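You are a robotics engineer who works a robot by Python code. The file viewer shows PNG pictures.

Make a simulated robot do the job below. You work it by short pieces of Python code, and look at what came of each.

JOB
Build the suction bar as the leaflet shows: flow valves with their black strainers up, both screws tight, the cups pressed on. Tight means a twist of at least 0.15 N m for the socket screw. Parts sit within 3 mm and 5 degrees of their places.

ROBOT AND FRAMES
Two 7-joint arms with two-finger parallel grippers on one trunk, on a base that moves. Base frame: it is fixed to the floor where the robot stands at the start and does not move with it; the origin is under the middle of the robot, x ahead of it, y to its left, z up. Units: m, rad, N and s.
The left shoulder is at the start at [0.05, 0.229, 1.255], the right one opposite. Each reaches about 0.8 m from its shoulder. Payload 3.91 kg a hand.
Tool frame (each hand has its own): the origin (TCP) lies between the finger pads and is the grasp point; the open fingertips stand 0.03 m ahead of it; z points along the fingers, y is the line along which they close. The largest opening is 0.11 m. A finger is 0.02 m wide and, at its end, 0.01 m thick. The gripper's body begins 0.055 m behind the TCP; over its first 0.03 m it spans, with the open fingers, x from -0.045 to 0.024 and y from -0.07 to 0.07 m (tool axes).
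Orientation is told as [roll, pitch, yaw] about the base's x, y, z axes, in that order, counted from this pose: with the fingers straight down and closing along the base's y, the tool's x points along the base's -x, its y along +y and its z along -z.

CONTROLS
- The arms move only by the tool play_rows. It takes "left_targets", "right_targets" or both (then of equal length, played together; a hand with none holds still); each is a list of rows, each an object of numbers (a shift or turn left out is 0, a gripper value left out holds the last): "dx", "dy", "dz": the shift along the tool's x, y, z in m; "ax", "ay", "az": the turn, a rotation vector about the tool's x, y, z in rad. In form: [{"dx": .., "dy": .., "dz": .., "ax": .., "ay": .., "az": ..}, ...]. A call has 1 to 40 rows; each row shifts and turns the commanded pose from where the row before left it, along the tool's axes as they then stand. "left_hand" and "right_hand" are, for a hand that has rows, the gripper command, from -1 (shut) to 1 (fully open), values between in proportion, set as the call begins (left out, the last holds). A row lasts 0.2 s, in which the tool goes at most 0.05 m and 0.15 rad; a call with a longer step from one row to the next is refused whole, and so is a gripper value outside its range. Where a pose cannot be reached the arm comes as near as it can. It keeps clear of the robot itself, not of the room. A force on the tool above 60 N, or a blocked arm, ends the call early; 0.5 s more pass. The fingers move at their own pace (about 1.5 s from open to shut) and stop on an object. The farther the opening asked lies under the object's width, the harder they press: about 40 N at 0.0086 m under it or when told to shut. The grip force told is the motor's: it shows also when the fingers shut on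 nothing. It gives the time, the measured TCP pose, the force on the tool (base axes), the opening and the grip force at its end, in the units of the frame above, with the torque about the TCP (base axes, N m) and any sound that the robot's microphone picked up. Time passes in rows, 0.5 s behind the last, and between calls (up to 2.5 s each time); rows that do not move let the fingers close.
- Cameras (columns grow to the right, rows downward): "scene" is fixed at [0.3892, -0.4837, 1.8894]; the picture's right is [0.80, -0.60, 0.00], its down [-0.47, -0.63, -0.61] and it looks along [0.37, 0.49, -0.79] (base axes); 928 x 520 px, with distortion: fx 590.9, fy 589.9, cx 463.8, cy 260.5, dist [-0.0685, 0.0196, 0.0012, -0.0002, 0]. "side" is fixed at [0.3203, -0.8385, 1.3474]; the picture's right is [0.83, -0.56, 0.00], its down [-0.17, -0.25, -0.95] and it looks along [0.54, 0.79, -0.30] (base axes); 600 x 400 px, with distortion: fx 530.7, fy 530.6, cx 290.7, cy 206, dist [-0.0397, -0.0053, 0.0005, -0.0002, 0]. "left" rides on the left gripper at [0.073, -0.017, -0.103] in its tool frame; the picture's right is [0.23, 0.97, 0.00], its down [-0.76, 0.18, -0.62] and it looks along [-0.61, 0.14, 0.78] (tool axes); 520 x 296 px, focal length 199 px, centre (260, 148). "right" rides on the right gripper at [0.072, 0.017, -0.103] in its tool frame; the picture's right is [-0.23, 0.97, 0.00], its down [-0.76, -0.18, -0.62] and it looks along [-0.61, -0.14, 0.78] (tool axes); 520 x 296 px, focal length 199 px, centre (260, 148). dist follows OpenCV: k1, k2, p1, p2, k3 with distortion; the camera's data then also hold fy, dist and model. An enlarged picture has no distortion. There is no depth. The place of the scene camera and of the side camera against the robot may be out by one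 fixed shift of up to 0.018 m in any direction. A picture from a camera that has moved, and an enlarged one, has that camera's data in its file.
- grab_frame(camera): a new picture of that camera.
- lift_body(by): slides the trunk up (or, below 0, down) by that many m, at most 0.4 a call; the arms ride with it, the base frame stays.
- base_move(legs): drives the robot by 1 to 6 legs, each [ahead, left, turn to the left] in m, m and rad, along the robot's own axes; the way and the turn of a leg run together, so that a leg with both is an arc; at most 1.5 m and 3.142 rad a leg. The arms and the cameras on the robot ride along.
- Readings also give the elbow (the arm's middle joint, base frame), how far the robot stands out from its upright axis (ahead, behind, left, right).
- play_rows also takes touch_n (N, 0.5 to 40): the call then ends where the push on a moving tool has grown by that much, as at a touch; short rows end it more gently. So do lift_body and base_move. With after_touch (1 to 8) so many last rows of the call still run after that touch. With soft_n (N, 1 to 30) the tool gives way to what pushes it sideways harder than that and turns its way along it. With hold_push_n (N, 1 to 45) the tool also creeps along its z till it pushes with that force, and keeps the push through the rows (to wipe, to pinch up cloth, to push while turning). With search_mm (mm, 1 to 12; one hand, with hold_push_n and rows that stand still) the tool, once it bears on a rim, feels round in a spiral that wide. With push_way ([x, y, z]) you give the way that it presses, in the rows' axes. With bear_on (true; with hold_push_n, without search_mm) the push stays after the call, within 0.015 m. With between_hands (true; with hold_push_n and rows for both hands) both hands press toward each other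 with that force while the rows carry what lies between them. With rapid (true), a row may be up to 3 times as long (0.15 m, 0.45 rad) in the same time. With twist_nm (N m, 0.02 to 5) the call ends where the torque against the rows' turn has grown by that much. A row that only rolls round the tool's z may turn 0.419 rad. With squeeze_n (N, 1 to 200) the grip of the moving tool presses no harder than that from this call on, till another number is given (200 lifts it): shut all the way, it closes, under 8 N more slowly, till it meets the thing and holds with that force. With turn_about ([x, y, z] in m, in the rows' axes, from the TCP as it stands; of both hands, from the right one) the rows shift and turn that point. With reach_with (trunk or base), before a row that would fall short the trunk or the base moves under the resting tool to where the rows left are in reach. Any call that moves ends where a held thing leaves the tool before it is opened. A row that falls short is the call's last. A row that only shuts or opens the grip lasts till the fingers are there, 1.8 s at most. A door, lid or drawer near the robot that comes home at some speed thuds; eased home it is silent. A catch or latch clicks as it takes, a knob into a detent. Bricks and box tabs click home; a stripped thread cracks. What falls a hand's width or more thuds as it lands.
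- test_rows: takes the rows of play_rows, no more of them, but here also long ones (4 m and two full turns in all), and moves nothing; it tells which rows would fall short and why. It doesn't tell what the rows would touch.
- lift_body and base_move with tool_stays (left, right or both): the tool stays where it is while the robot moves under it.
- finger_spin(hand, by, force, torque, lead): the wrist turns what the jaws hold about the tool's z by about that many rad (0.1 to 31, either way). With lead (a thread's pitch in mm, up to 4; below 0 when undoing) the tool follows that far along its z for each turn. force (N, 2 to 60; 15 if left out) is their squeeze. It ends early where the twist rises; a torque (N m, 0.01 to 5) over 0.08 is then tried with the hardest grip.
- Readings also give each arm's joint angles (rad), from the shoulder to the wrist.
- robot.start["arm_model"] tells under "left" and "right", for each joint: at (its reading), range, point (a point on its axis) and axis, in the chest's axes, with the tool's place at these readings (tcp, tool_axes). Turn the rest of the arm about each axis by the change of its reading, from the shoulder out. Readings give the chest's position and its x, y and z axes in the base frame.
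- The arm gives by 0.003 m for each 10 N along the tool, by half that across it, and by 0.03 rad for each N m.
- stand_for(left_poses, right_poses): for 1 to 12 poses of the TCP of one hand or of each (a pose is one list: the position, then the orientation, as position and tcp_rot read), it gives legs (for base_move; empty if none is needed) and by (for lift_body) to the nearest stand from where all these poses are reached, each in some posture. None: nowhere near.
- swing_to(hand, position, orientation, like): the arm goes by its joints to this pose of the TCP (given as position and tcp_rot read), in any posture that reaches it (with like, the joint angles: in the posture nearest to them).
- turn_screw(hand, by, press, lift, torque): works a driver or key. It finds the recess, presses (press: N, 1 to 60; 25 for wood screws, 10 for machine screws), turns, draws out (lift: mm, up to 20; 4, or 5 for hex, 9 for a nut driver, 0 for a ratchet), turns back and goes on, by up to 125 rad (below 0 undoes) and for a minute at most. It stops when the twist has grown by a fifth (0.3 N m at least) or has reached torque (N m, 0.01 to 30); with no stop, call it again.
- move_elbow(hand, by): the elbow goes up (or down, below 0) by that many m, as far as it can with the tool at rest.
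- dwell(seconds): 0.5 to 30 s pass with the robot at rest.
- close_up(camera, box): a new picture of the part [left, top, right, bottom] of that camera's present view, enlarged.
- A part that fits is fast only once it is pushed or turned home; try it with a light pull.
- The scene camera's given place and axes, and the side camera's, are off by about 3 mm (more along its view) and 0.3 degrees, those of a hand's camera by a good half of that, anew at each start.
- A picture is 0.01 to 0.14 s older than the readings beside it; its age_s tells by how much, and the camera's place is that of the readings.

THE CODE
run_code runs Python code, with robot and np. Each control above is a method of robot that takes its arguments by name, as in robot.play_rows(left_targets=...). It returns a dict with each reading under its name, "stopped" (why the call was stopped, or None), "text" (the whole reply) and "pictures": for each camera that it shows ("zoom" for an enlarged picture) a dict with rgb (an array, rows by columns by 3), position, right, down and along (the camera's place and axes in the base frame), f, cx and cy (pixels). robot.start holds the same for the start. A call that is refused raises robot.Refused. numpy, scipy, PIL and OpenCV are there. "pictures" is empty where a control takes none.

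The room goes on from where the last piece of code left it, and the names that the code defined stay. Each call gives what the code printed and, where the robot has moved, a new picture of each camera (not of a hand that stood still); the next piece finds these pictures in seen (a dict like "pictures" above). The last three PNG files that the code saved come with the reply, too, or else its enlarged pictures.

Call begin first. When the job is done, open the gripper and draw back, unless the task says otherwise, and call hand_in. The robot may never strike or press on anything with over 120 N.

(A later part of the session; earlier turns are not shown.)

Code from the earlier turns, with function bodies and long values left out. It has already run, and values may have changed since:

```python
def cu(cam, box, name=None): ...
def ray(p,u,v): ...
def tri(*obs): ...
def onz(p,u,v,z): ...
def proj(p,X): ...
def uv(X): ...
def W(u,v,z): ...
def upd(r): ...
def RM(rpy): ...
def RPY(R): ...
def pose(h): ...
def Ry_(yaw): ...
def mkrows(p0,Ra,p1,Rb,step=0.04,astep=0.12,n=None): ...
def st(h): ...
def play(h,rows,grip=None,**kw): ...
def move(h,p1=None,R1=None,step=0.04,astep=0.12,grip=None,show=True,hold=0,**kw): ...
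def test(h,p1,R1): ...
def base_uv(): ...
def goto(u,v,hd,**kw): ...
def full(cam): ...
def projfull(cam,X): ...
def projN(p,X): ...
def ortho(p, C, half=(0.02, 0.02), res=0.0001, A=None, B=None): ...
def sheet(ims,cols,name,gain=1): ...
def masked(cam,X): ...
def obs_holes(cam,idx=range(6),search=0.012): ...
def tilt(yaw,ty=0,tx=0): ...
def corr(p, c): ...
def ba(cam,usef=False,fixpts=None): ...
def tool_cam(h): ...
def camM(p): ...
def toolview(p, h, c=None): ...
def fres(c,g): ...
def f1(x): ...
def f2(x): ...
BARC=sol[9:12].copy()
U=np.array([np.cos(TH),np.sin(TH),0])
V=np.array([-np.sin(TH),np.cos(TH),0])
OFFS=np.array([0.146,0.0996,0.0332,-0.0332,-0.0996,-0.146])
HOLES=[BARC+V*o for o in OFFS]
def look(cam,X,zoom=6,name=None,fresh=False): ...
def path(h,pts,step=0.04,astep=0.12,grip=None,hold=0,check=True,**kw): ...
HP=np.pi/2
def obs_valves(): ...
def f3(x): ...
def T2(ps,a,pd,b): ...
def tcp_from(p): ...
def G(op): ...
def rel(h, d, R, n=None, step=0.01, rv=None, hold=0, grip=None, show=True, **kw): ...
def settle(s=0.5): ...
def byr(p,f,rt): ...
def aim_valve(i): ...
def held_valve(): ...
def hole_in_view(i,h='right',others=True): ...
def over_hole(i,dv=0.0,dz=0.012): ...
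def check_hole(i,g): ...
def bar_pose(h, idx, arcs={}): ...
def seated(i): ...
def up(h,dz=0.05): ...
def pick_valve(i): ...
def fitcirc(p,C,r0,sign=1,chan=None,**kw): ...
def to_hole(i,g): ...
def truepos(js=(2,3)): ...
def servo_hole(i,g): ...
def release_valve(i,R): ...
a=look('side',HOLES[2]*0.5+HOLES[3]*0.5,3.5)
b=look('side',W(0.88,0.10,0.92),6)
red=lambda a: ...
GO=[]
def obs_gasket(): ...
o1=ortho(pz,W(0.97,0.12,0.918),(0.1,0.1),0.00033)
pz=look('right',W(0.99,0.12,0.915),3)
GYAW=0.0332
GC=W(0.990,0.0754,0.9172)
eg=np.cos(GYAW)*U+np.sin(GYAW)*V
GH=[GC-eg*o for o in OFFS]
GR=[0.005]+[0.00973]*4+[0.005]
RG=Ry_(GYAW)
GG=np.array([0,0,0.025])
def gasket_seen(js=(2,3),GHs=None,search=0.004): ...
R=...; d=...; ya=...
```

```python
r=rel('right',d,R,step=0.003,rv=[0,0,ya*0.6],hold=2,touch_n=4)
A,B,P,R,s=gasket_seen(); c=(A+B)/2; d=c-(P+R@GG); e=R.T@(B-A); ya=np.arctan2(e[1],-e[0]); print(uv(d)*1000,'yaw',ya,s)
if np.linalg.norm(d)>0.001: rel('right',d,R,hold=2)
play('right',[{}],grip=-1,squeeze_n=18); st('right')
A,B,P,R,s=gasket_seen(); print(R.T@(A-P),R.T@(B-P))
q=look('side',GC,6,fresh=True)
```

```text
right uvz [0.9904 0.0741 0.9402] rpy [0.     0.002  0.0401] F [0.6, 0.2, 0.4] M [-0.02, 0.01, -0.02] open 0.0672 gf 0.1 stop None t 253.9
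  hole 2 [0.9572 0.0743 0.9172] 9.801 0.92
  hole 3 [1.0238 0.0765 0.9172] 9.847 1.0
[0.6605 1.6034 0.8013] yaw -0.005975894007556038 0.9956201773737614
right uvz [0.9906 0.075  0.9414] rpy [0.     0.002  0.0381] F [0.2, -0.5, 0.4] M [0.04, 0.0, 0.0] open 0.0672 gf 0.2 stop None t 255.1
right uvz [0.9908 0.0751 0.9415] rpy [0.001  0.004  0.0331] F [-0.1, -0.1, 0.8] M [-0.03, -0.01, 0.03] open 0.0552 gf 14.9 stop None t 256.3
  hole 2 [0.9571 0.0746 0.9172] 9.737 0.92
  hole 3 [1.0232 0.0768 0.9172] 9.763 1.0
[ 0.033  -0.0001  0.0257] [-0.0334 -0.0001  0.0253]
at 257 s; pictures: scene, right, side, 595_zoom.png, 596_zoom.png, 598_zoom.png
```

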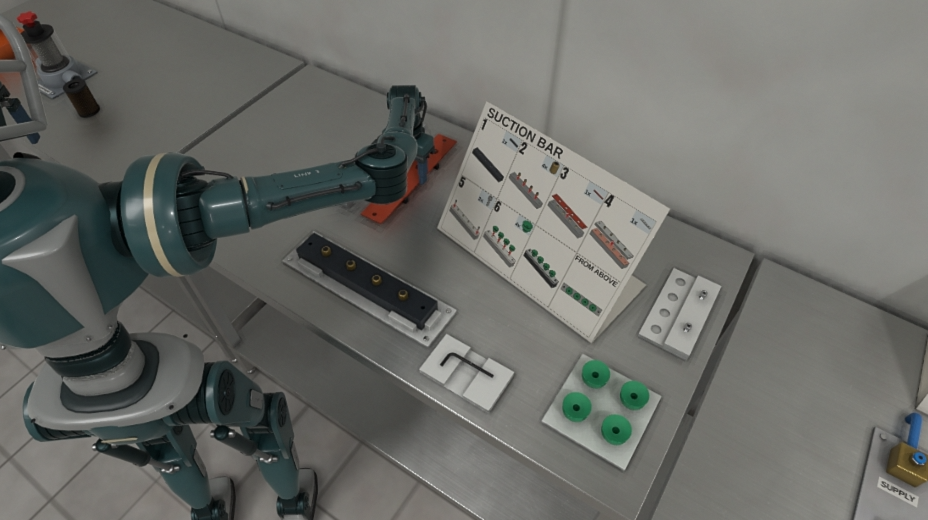

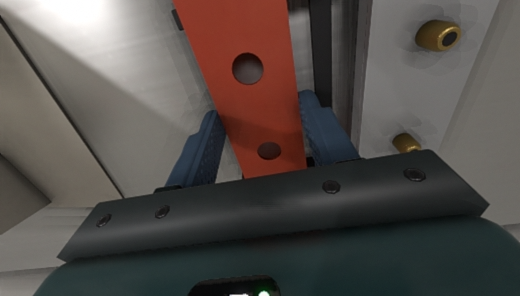

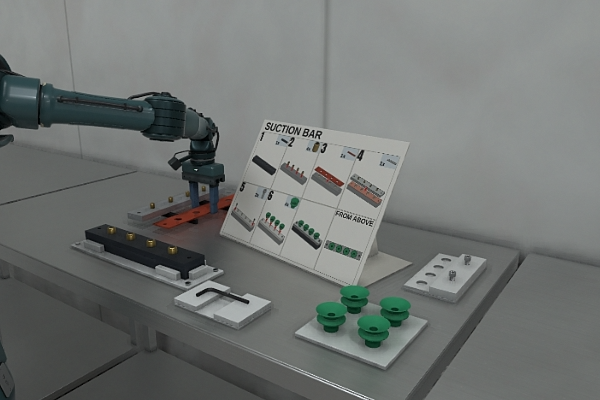

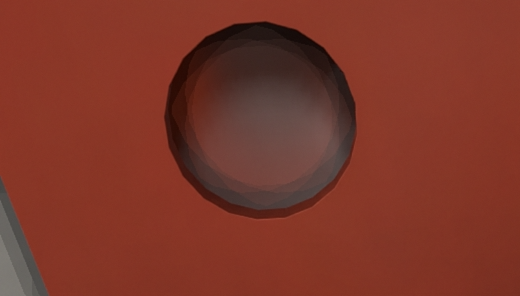

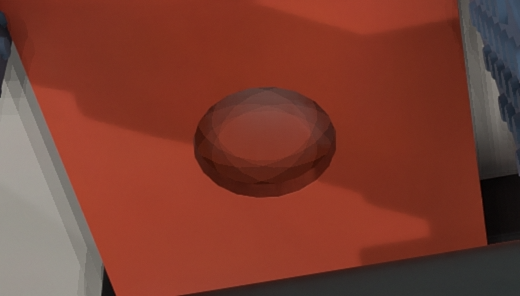

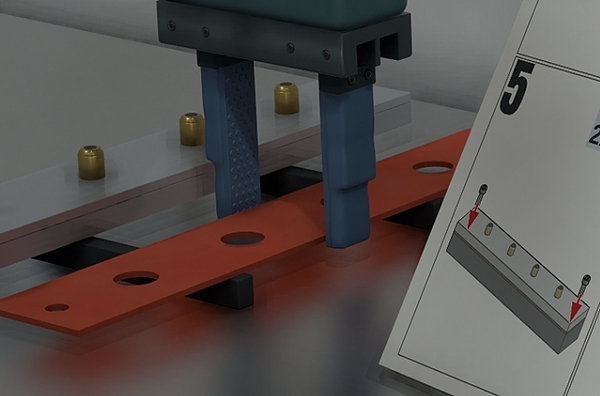

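```python
gA,gB=R.T@(A-P),R.T@(B-P)
rel('right',[0,0,0.012],R,step=0.003,hold=1)
rel('right',[0,0,0.06],R,step=0.012,hold=1)
def held_gasket():
    P,R=pose('right'); Hs=[None,None,P+R@gA,P+R@gB]
    A,B,P,R,s=gasket_seen(GHs=Hs); print(R.T@(A-P),R.T@(B-P)); return R.T@(A-P),R.T@(B-P)
held_gasket(); q=look('side',GC+[0,0,0.07],3,fresh=True)
```

```text
right uvz [0.9907 0.0768 0.9551] rpy [-0.001   0.      0.0301] F [-0.1, -0.5, -0.7] M [-0.01, 0.0, 0.01] open 0.0552 gf 14.5 stop None t 257.9
right uvz [0.9931 0.0777 1.013 ] rpy [-0.001   0.002   0.0301] F [0.0, 0.6, -0.5] M [0.02, 0.0, -0.01] open 0.0552 gf 14.8 stop None t 259.3
  hole 2 [0.9578 0.077  0.9874] 9.509 0.82
  hole 3 [1.0242 0.0791 0.9876] 8.905 0.51
[ 0.0331 -0.      0.0272] [-0.0333 -0.0001  0.0268]
at 260 s; pictures: scene, right, side, 604_zoom.png, 605_zoom.png, 607_zoom.png
```

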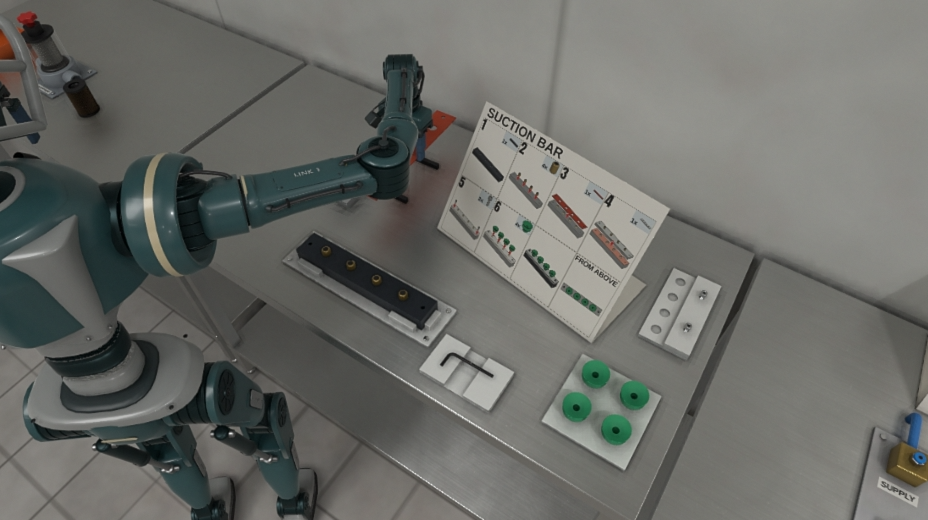

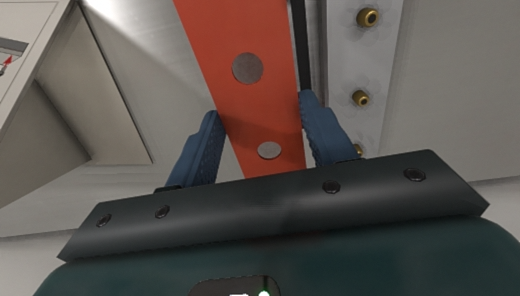

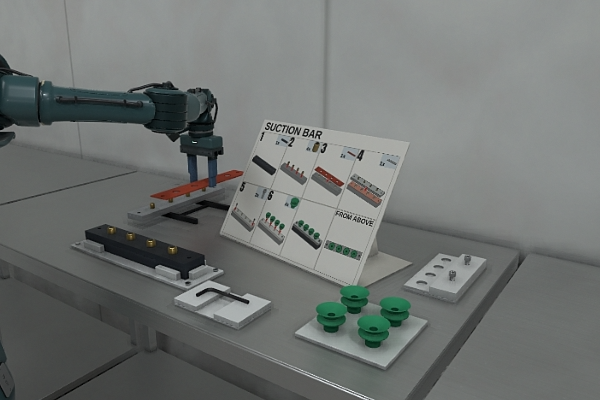

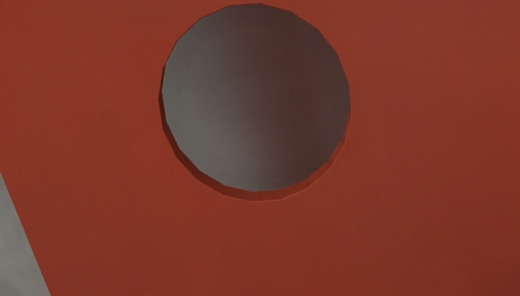

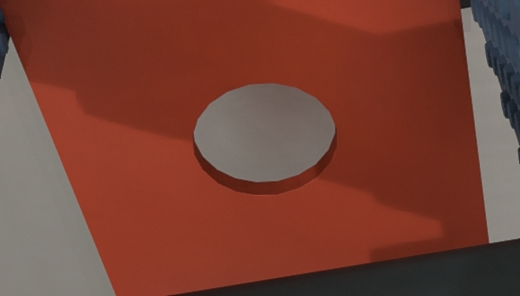

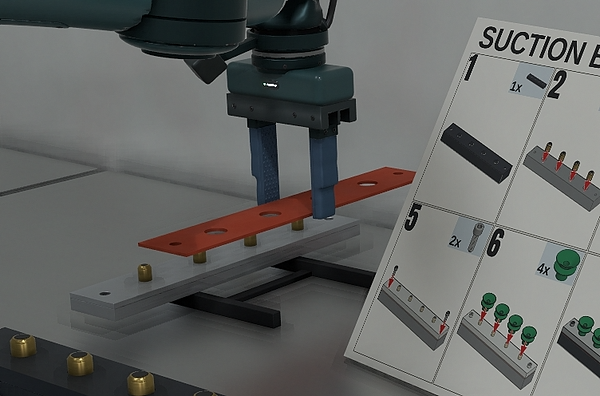

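```python
RB=Ry_(HP)
path('right',[(W(0.86,0.14,1.04),Ry_(0.5)),(W(0.76,0.12,1.04),RB)],step=0.02,astep=0.08)
print(test('right',BARC+[0,0,0.03],RB))
goto(0.235,0.17,np.radians(25)); st('right')
print(test('right',BARC+[0,0,0.03],RB))
```

```text
right uvz [0.7568 0.1175 1.0395] rpy [-0.007  -0.001   1.5701] F [0.5, 1.4, -0.9] M [-0.03, -0.04, 0.02] open 0.0552 gf 14.7 stop None t 264.6
   elbow [ 0.6636 -0.1656  1.2718] q [1.021, 1.688, -1.152, 2.297, 1.527, -1.433, -0.246]
every row is in reach
base [0.235  0.172  0.4341] None [0.358, 0.295, 0.506, 0.603]
right uvz [ 0.6586 -0.0514  1.0404] rpy [-0.005   0.      1.3081] F [0.2, -0.7, -1.1] M [0.01, 0.01, -0.02] open 0.0552 gf 14.6 stop None t 266.8
every row is in reach
at 267 s; pictures: scene, right, left, side
```

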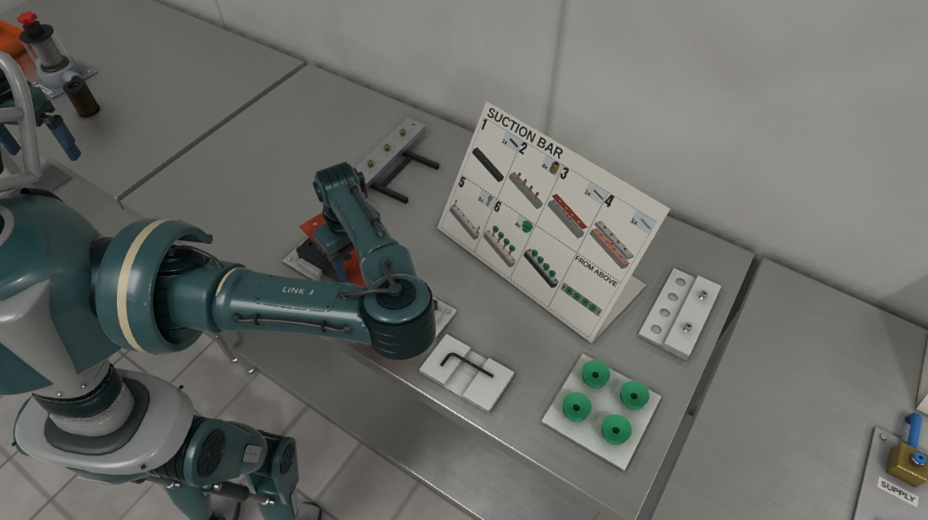

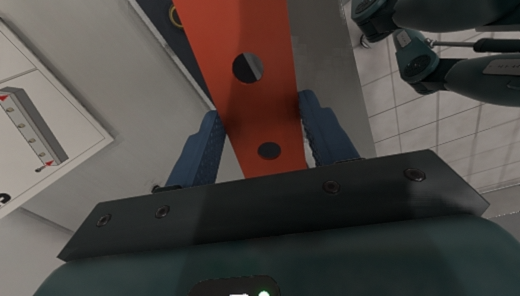

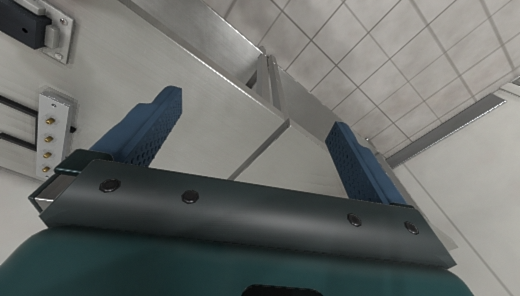

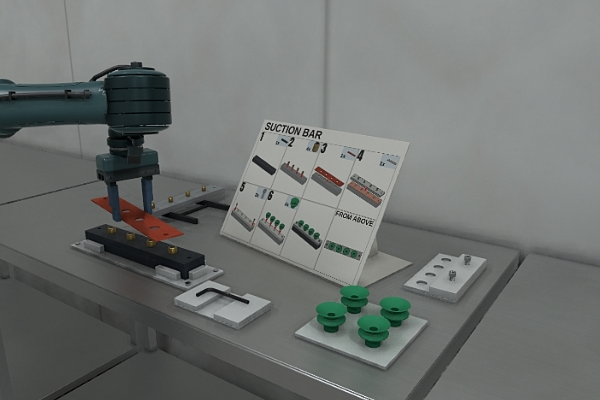

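```python
path('right',[(BARC+[0,0,0.075],RB)],step=0.02,astep=0.06)
path('right',[(BARC+[0,0,0.048],RB)],step=0.007,hold=2)
settle(); full('right'); full('side'); full('scene')
P,R=pose('right'); a=look('right',P+R@gA,6); b=look('right',P+R@gB,6); c=look('side',HOLES[4]+[0,0,0.01],6); d_=look('side',HOLES[1]+[0,0,0.01],6)
sheet([a['rgb'],b['rgb'],c['rgb'],d_['rgb']],2,'a.png',1.3)
```

```text
right uvz [ 0.6903 -0.0303  1.0164] rpy [0.     0.003  1.5691] F [-0.5, -0.3, -0.1] M [0.0, 0.02, -0.04] open 0.0552 gf 14.7 stop None t 268.1
   elbow [ 0.5331 -0.2821  1.247 ] q [0.991, 1.534, -1.157, 2.176, 1.461, -1.449, -0.49]
right uvz [ 0.6904 -0.0298  0.9902] rpy [0.     0.001  1.5671] F [-0.3, -0.2, -0.6] M [0.02, 0.05, -0.01] open 0.0552 gf 14.9 stop None t 269.3
   elbow [ 0.5359 -0.2815  1.242 ] q [0.941, 1.511, -1.194, 2.155, 1.401, -1.384, -0.48]
at 270 s; pictures: scene, right, side, a.png
```

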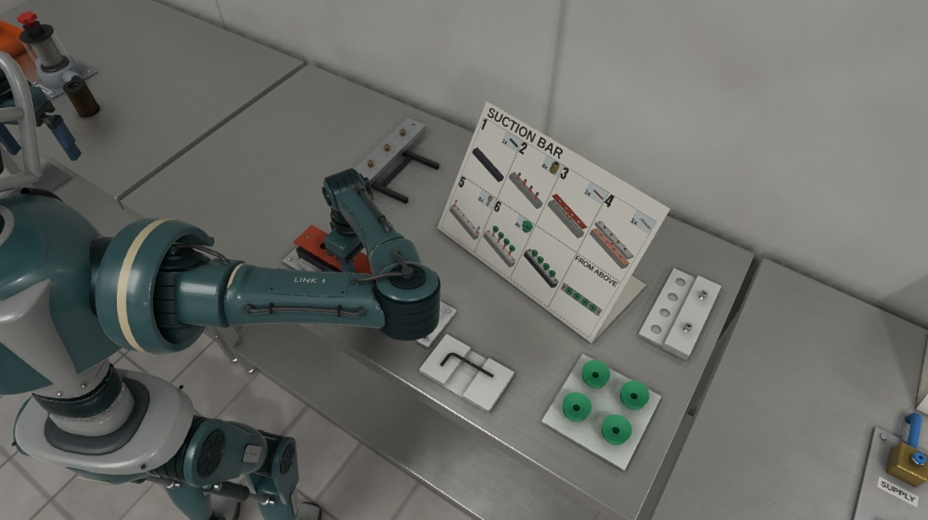

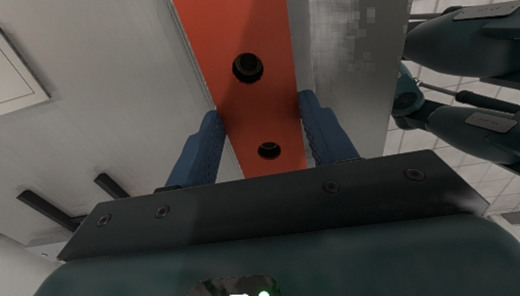

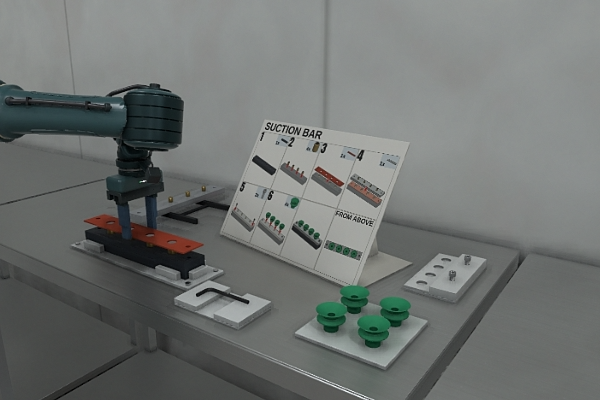

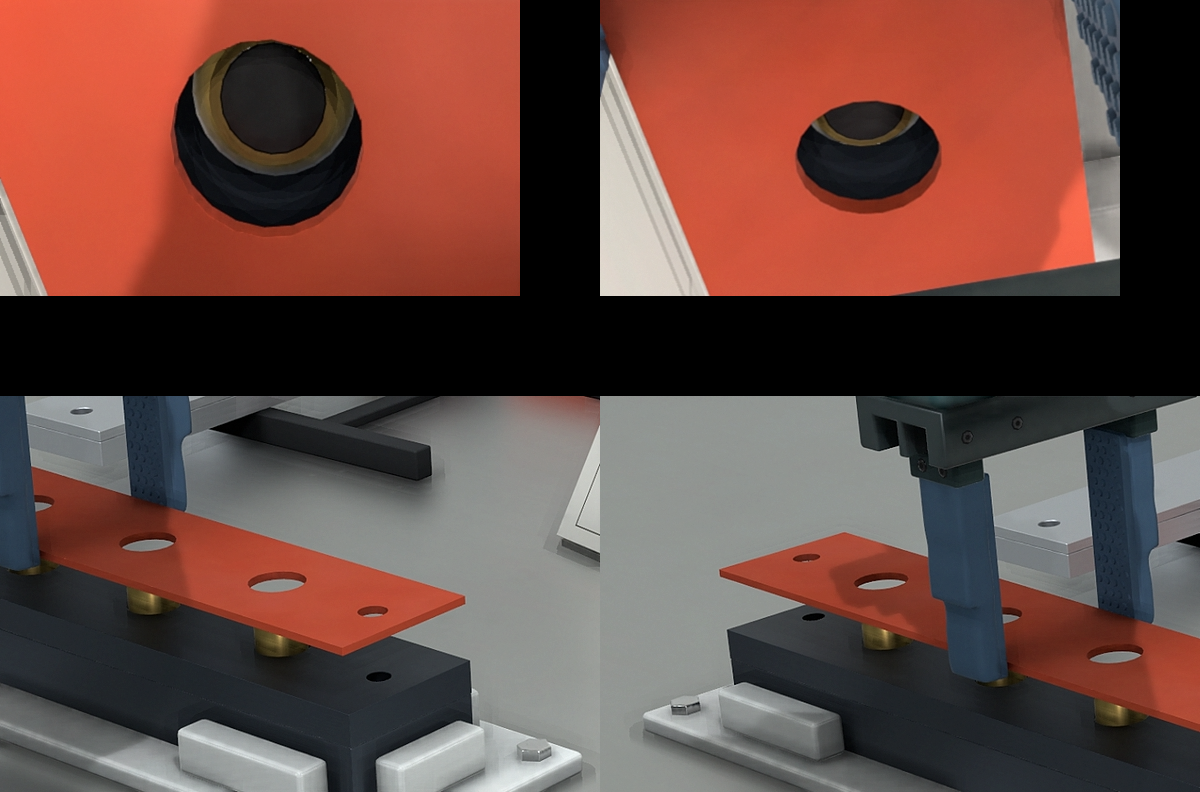

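```python
def gasket_off():
    settle(); full('right'); full('side'); P,R=pose('right'); out=[]
    for j,gg,arc in[(3,gA,(-0.6,np.pi+0.6)),(2,gB,(0.6,np.pi-0.6))]:
        p=look('right',P+R@gg,6); P,R=tcp_from(p); h=P+R@gg
        f=fitcirc(p,HOLES[j]+[0,0,0.0133],0.00576,search=0.003,chan=lambda a:np.clip(a[...,0]-a[...,2]-2,0,20)*6,dr=0.0008,arc=arc,fixr=True)
        print(j,'hole',uv(h),'strainer',uv(f['C']),round(f['q'],2),'off',uv(f['C']-h)*1000); out.append(f['C']-h)
    return out,P,R
o,P,R=gasket_off()
zg=(P+R@GG)[2]
for pic,gp,bp in[(c,(343,254),(350,318)),(c,(465,200),(470,265)),(d_,(120,175),(127,234))]:
    Bc=onz(pic,bp[0]+.5,bp[1]+.5,0.9415); print(uv(Bc-BARC)*1000,[np.round(uv(onz(pic,gp[0]+.5,gp[1]+.5,z)-Bc)*1000,1) for z in(zg-0.001,zg,zg+0.001)])
```

```text
3 hole [ 0.6902 -0.0611  0.966 ] strainer [ 0.6896 -0.0623  0.9548] 1.0 off [ -0.6082  -1.2036 -11.2099]
2 hole [0.6904 0.0053 0.9662] strainer [0.6905 0.0051 0.9548] 1.0 off [  0.0744  -0.2087 -11.4538]
[ -26.9715 -160.2014    0.0246] [array([-3.3, -2.2, 24.1]), array([-5. , -4.1, 25.1]), array([-6.7, -5.9, 26.1])]
[  28.3943 -160.1346    0.0246] [array([-1.2, -0.4, 24.1]), array([-3. , -2.2, 25.1]), array([-4.9, -4.1, 26.1])]
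[-27.9519 160.6995   0.0246] [array([-0.3, -0.5, 24.1]), array([-2. , -3.2, 25.1]), array([-3.6, -5.9, 26.1])]
at 270 s; pictures: scene, side, 631_zoom.png, 632_zoom.png
```

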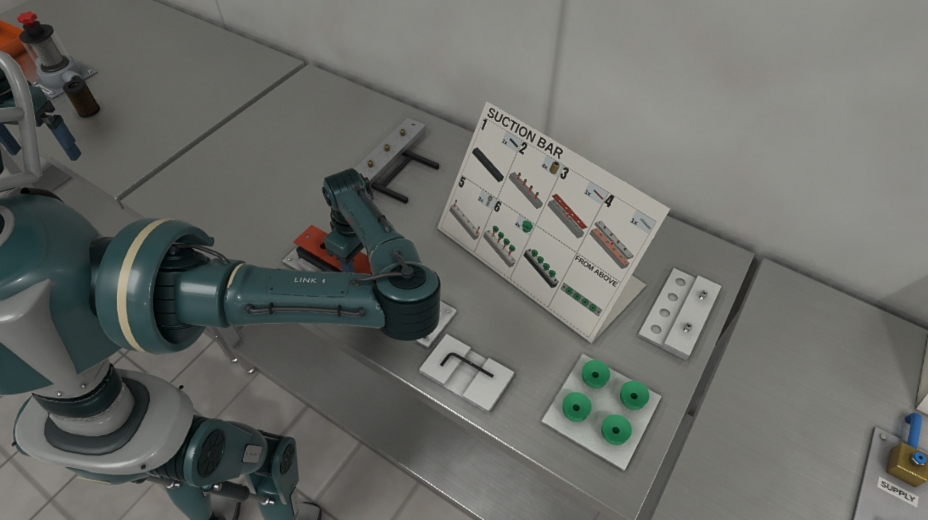

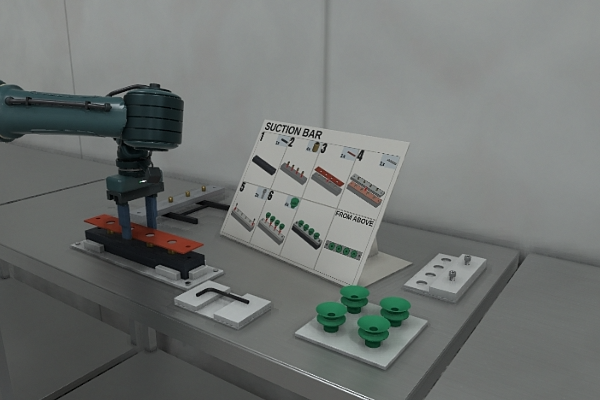

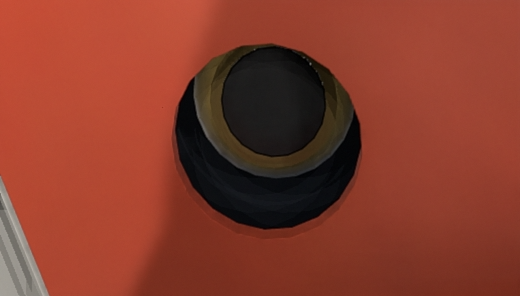

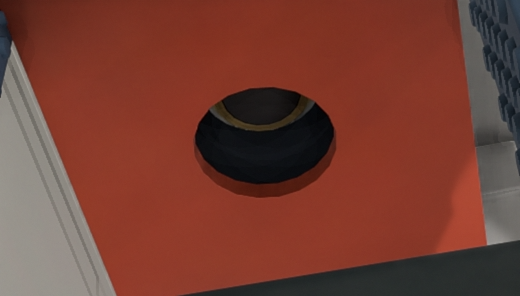

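```python
rel('right',-0.0005*V+[0,0,-0.007],R,step=0.003,hold=1,touch_n=3)
o,P,R=gasket_off()
e=(o[0]+o[1])/2+0.0003*U+0.0003*V; e[2]=0; print(uv(e)*1000)
if np.linalg.norm(e)>0.0005: rel('right',e,R,hold=1); o,P,R=gasket_off()
r=rel('right',[0,0,0.9415+0.0305-P[2]-0.001],R,step=0.0015,touch_n=3,hold=1)
settle(); st('right'); full('side'); full('right'); P,R=pose('right')
a=look('right',P+R@gA,6); b=look('right',P+R@gB,6); c=look('side',HOLES[4]+[0,0,0.01],6); d_=look('side',HOLES[1]+[0,0,0.01],6)
sheet([a['rgb'],b['rgb'],c['rgb'],d_['rgb']],2,'a.png',1.3)
```

```text
right uvz [ 0.6915 -0.0312  0.9823] rpy [-0.      0.003   1.5671] F [-0.4, -0.6, -1.0] M [0.0, 0.0, 0.02] open 0.0552 gf 15.4 stop None t 271.3
3 hole [ 0.6914 -0.0637  0.959 ] strainer [ 0.6902 -0.0641  0.9548] 1.0 off [-1.1746 -0.3231 -4.2456]
2 hole [0.6914 0.0027 0.9593] strainer [0.6909 0.0036 0.9548] 1.0 off [-0.4794  0.9508 -4.5584]
[-0.527   0.6139  0.    ]
right uvz [ 0.6916 -0.0295  0.9815] rpy [-0.001   0.003   1.5671] F [0.7, -0.3, -0.2] M [0.01, -0.02, -0.04] open 0.0552 gf 15.1 stop None t 272.3
3 hole [ 0.6922 -0.0624  0.958 ] strainer [ 0.6915 -0.0639  0.9548] 0.88 off [-0.7043 -1.4948 -3.1892]
2 hole [0.6923 0.004  0.9582] strainer [0.6923 0.0032 0.9548] 1.0 off [-0.0237 -0.7662 -3.4062]
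right uvz [ 0.6909 -0.0308  0.9803] rpy [-0.      0.003   1.5671] F [-0.3, -0.5, -0.1] M [-0.01, 0.01, -0.02] open 0.0552 gf 15.3 stop stopped in row 4 (right hand): the force on the tool changed by as much as was asked; the commanded pose now lies on the row's line, as far along as the tool got t 274.1
right uvz [ 0.69   -0.0309  0.9818] rpy [-0.      0.003   1.5671] F [0.9, -0.1, -0.5] M [-0.01, -0.01, 0.0] open 0.0552 gf 14.7 stop None t 274.6
at 275 s; pictures: scene, right, side, a.png
```

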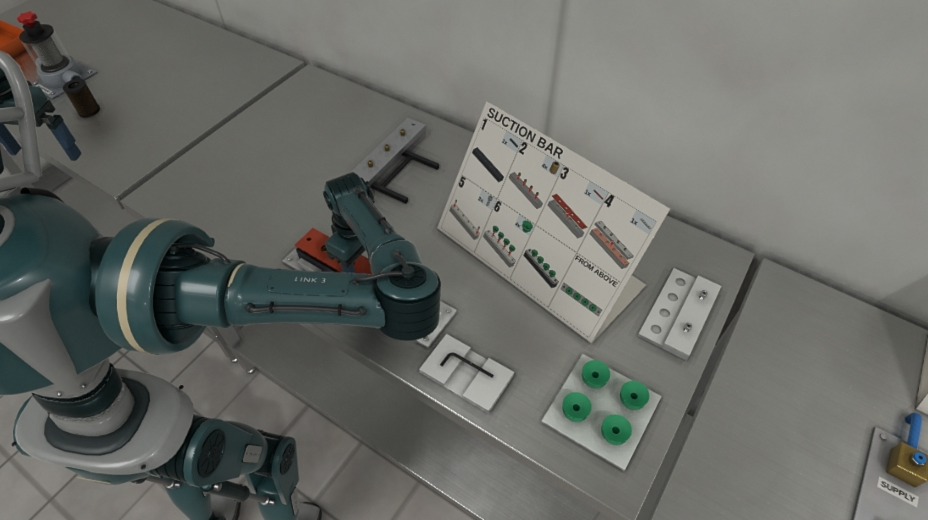

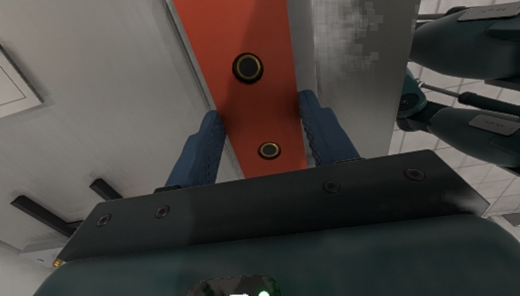

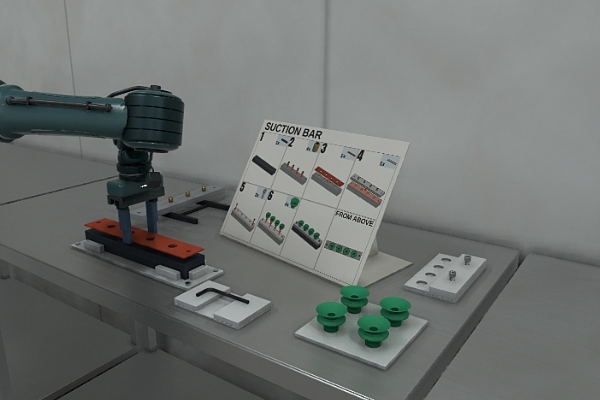

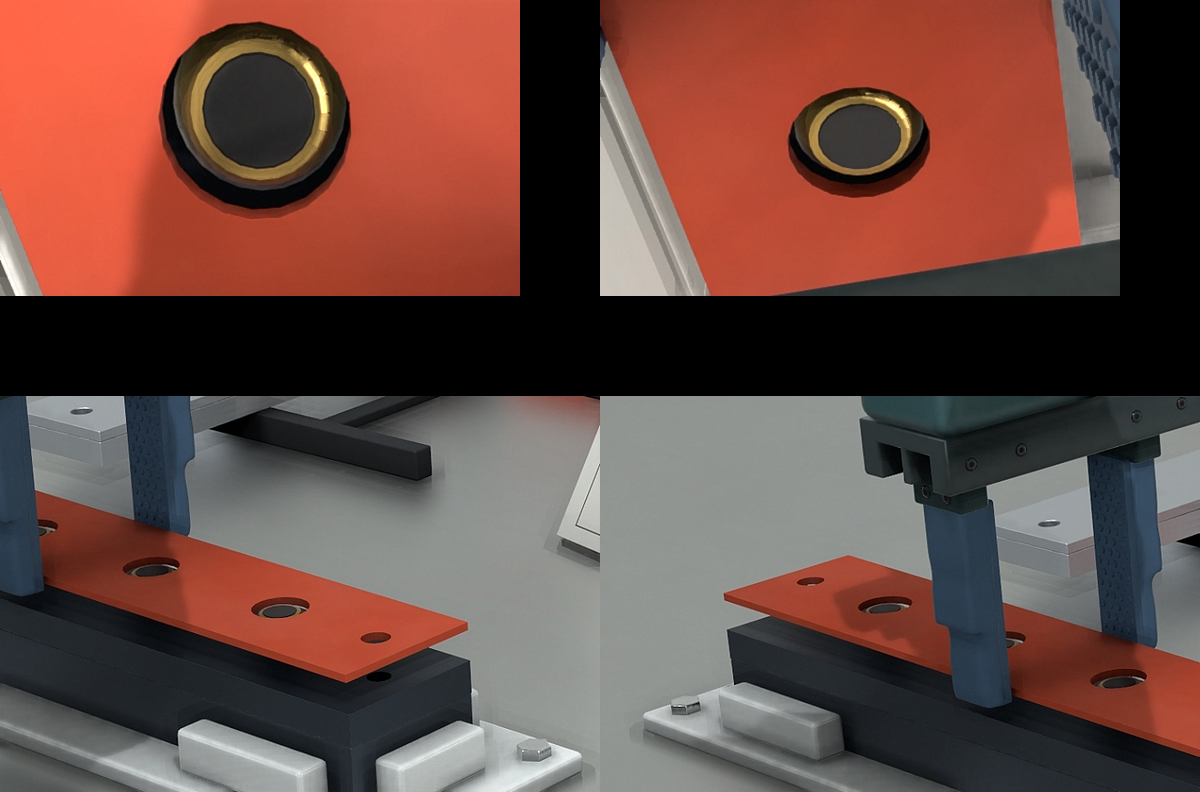

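```python
o,P,R=gasket_off()
e=(o[0]+o[1])/2; e[2]=0; print(uv(e)*1000)
rel('right',e,R,hold=1); o,P,R=gasket_off()
r=rel('right',[0,0,-0.011],R,step=0.001,touch_n=5,hold=1)
def gview():
    settle(); st('right'); full('side'); full('right'); P,R=pose('right')
    a=look('right',P+R@gA,6); b=look('right',P+R@gB,6); c=look('side',HOLES[4]+[0,0,0.01],6); d_=look('side',HOLES[1]+[0,0,0.01],6)
    sheet([a['rgb'],b['rgb'],c['rgb'],d_['rgb']],2,'a.png',1.3)
gview()
```

```text
3 hole [ 0.6906 -0.0635  0.9551] strainer [ 0.6899 -0.0646  0.9548] 0.85 off [-0.7167 -1.1023 -0.3733]
2 hole [0.6908 0.0029 0.9553] strainer [0.6905 0.0022 0.9548] 1.0 off [-0.2975 -0.738  -0.5637]
[-0.5071 -0.9201  0.    ]
right uvz [ 0.69   -0.0303  0.9803] rpy [0.     0.001  1.5671] F [0.0, 1.2, -0.8] M [0.0, 0.02, -0.01] open 0.0552 gf 14.9 stop None t 275.5
3 hole [ 0.6902 -0.0628  0.9553] strainer [ 0.6904 -0.0632  0.9548] 0.93 off [ 0.1861 -0.3311 -0.4923]
2 hole [0.6904 0.0035 0.9555] strainer [0.6911 0.0038 0.9548] 1.0 off [ 0.6237  0.2694 -0.7316]
right uvz [ 0.6913 -0.0315  0.9713] rpy [0.     0.001  1.5691] F [-0.5, 0.5, 0.2] M [-0.01, 0.02, -0.03] open 0.0552 gf 15.1 stop stopped in row 12 (right hand): the force on the tool changed by as much as was asked; the commanded pose now lies on the row's line, as far along as the tool got t 279.0
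right uvz [ 0.6913 -0.0315  0.9713] rpy [0.     0.001  1.5671] F [0.0, 0.7, 0.8] M [0.02, 0.02, 0.01] open 0.0552 gf 15.1 stop None t 279.5
at 279 s; pictures: scene, right, side, a.png
```

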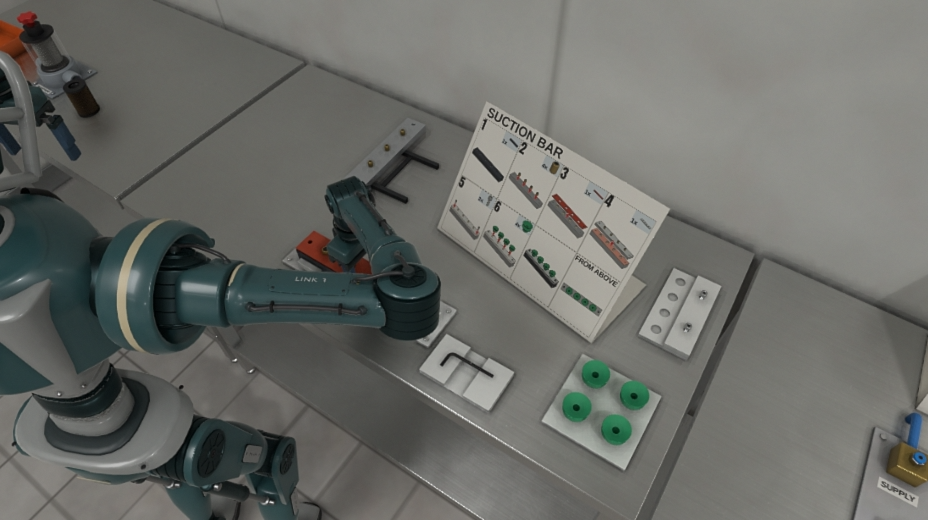

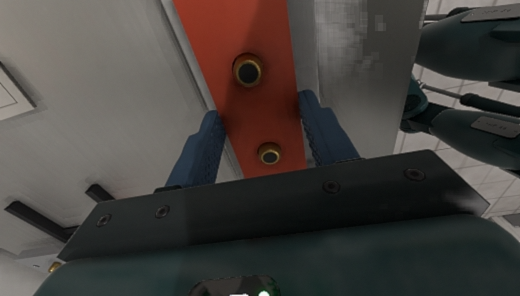

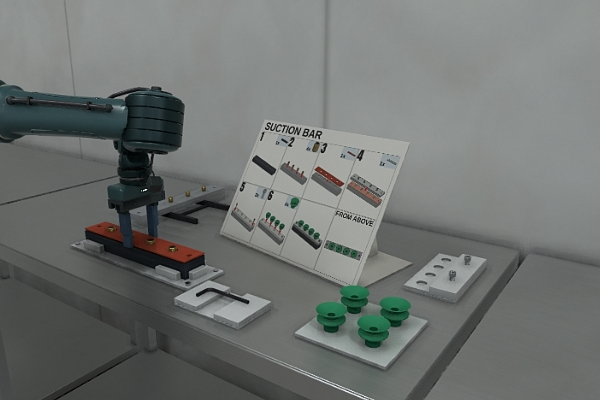

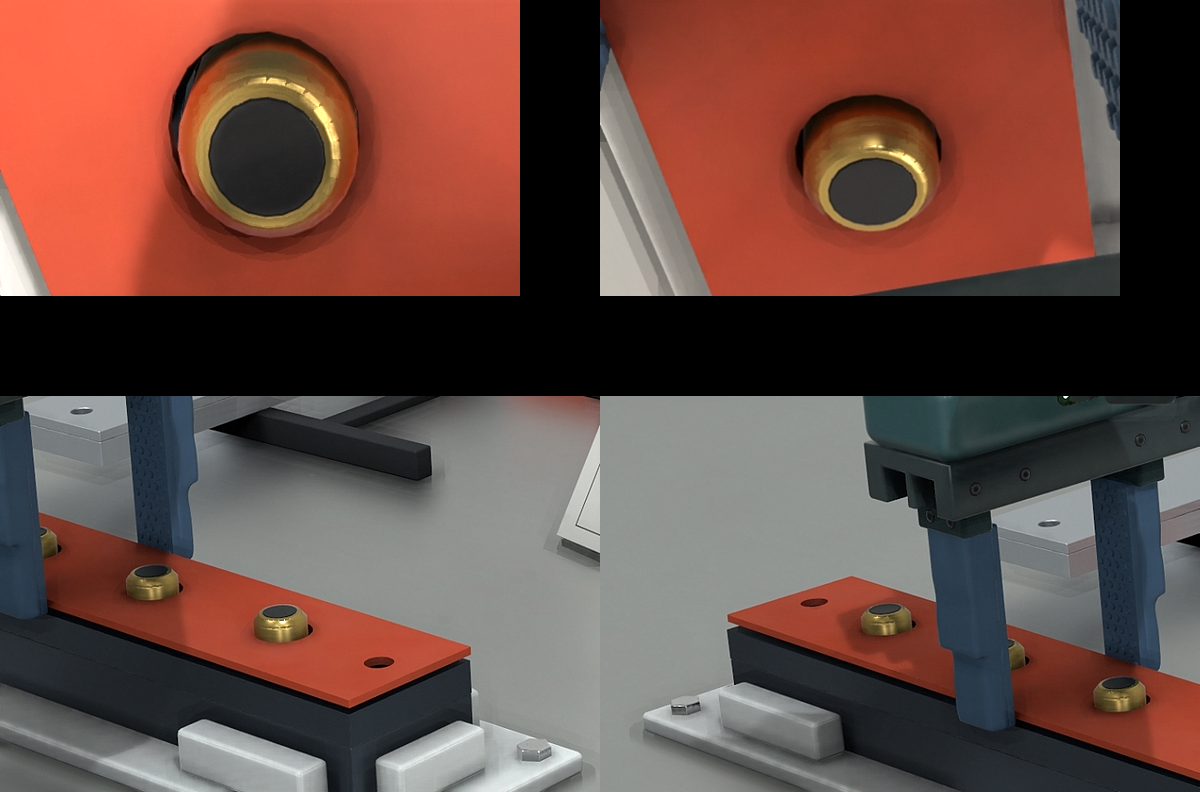

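```python
rel('right',-0.0005*U+0.0006*V+[0,0,0.0005],R,hold=1)
play('right',[{}],grip=G(0.072)); st('right')
rel('right',[0,0,0.04],R,step=0.01,hold=1)
path('right',[(BARC+[0,0,0.10]+0.02*U,Ry_(0))],grip=1,hold=1)
settle(); full('right')
ims=[]
for j in (0,1,2,3,4,5):
    p=look('right',HOLES[j],6); ims.append(ortho(p,HOLES[j]+[0,0,0.002],(0.018,0.018),0.0001))
sheet(ims,3,'a.png',1.5); q=look('side',BARC,3.5,'b.png',fresh=True)
```

```text
right uvz [ 0.6899 -0.0291  0.9741] rpy [-0.      0.003   1.5671] F [-0.9, -1.1, -0.7] M [0.03, -0.01, 0.03] open 0.0552 gf 14.8 stop None t 279.9
right uvz [ 0.6899 -0.0289  0.9743] rpy [-0.      0.003   1.5671] F [0.3, 0.0, 1.2] M [0.0, -0.01, -0.02] open 0.0722 gf 0.0 stop None t 280.5
right uvz [ 0.6893 -0.0299  1.0136] rpy [-0.      0.003   1.5671] F [0.3, -0.2, -0.3] M [-0.02, -0.01, 0.06] open 0.0722 gf 0.0 stop None t 281.9
right uvz [ 0.7113 -0.0299  1.0399] rpy [-0.002   0.002   0.0001] F [0.2, 0.2, -0.3] M [0.01, -0.01, 0.03] open 0.1101 gf 0.0 stop None t 285.3
   elbow [ 0.5406 -0.2778  1.2403] q [0.976, 1.491, -1.038, 2.101, 1.503, -1.541, 1.033]
at 286 s; pictures: scene, right, side, a.png, b.png
```

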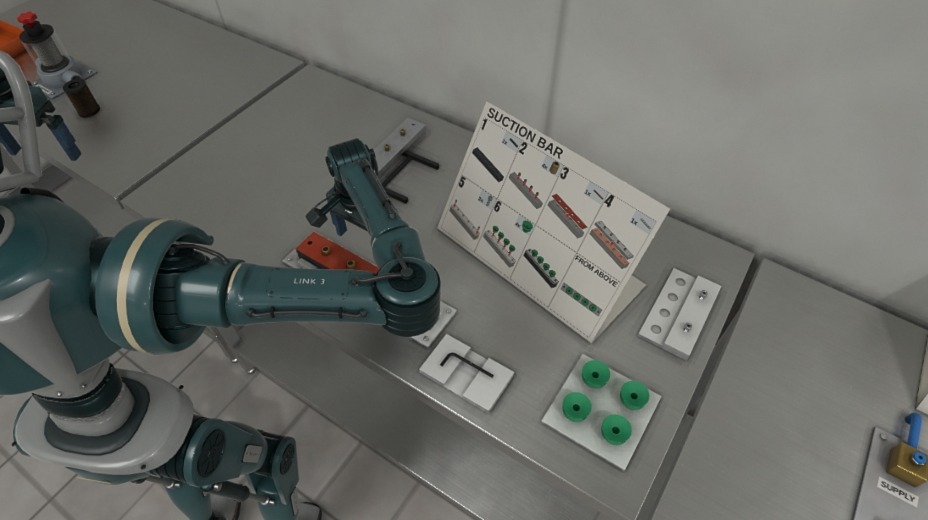

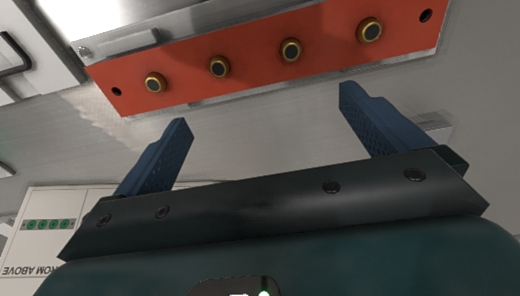

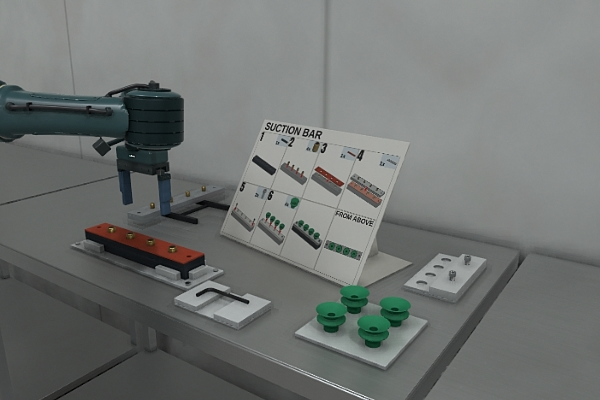

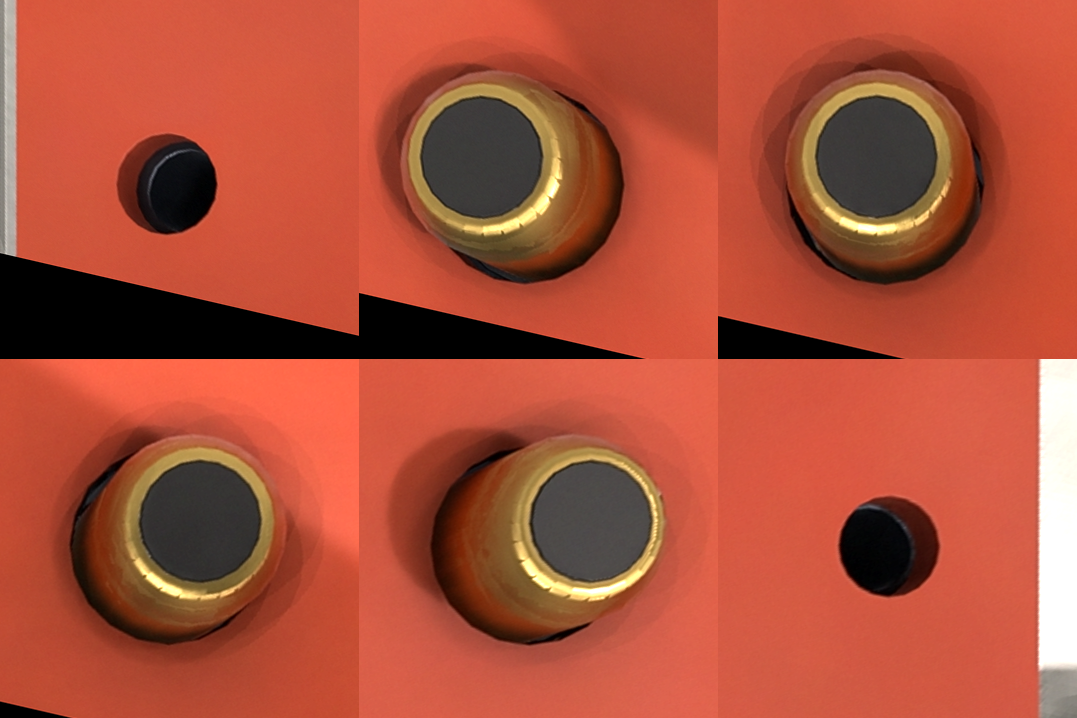

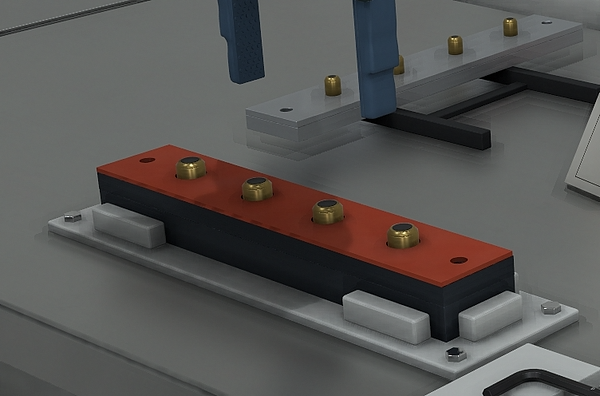

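```python
path('right',[(W(0.70,0.0,1.08),Ry_(0))])
goto(0.275,0.24,np.radians(40)); st('right')
CYAW=0.034; RC=Ry_(CYAW)
path('right',[(W(0.88,0.165,1.05),RC)],hold=2)
ec=np.cos(CYAW)*U+np.sin(CYAW)*V; CC=W(0.987,0.168,0.930)
CH=[CC-ec*o+([0,0,0.015] if 0<i<5 else [0,0,0]) for i,o in enumerate(OFFS)]; CR=[0.005]+[0.0027]*4+[0.005]
CO_=[]; ims=[]
def obs_cover():
    settle(); full('right')
    for i,X in enumerate(CH):
        if masked('right',X): continue
        p=look('right',X,6); f=fitcirc(p,X,CR[i],search=0.004,chan=[1,0,0] if 0<i<5 else None,dr=0.0008)
        if f: print(i,uv(f['C']),round(f['r']*1000,2),round(f['q'],2)); CO_.append((i,p,f))
        if i<3 and len(ims)<6: ims.append(p['rgb'])
obs_cover()
path('right',[(W(0.95,0.167,1.02),RC)],hold=2); obs_cover()
path('right',[(W(0.985,0.168,1.01),tilt(CYAW,0.2))],hold=2); obs_cover()
sheet(ims,3,'a.png',1.2)
for i in range(6):
    o=[(p,*f['px']) for j,p,f in CO_ if j==i and f['q']>0.7]
    if len(o)>1: X,e=tri(*o); print(i,uv(X),e)
```

```text
right uvz [ 0.7012 -0.0016  1.0802] rpy [0.001  0.001  0.0021] F [-0.3, 0.2, -0.1] M [-0.01, 0.0, 0.0] open 0.1101 gf 0.1 stop None t 286.7
   elbow [ 0.5589 -0.2616  1.2329] q [1.058, 1.41, -0.967, 2.149, 1.559, -1.695, 1.147]
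base [0.2786 0.2419 0.7051] None [0.399, 0.295, 0.506, 0.599]
right uvz [0.7703 0.1966 1.0791] rpy [0.003  0.003  0.2711] F [1.4, -0.5, 0.2] M [-0.01, 0.01, 0.01] open 0.1101 gf 0.0 stop None t 288.7
right uvz [0.8771 0.1669 1.0534] rpy [-0.004  -0.002   0.0371] F [-0.3, 0.2, -0.5] M [-0.02, 0.03, -0.01] open 0.1101 gf 0.1 stop None t 290.2
   elbow [ 0.7131 -0.0835  1.2207] q [1.019, 1.363, -0.976, 1.747, 1.47, -1.644, 1.014]
0 [0.8429 0.1635 0.93  ] 4.69 0.96
1 [0.8887 0.1652 0.945 ] 2.81 1.0
2 [0.9548 0.1675 0.945 ] 2.82 1.0
right uvz [0.9511 0.1673 1.0185] rpy [0.002  0.003  0.0311] F [-0.9, 0.0, -0.8] M [-0.01, 0.02, -0.01] open 0.1101 gf 0.1 stop None t 291.8
   elbow [ 0.7343 -0.0363  1.1979] q [1.045, 1.187, -0.99, 1.365, 1.37, -1.618, 0.791]
1 [0.8888 0.1649 0.945 ] 2.86 1.0
2 [0.9545 0.1671 0.945 ] 2.82 1.0
3 [1.0204 0.1693 0.945 ] 2.82 1.0
right uvz [0.9847 0.1661 1.0106] rpy [0.007  0.197  0.0351] F [-0.1, 0.5, 0.4] M [0.02, -0.01, -0.01] open 0.1101 gf 0.0 stop None t 293.2
   elbow [0.7579 0.0275 1.1898] q [1.18, 0.965, -1.012, 0.874, 1.36, -1.775, 0.524]
2 [0.9548 0.1679 0.945 ] 2.86 1.0
3 [1.0209 0.1701 0.945 ] 2.85 1.0
1 [0.8888 0.165  0.9449] [np.float64(0.14), np.float64(0.14)]
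2 [0.9547 0.1675 0.9449] [np.float64(0.11), np.float64(0.45), np.float64(0.43)]
3 [1.0216 0.1696 0.9435] [np.float64(0.42), np.float64(0.42)]
at 294 s; pictures: scene, right, left, side, a.png
```

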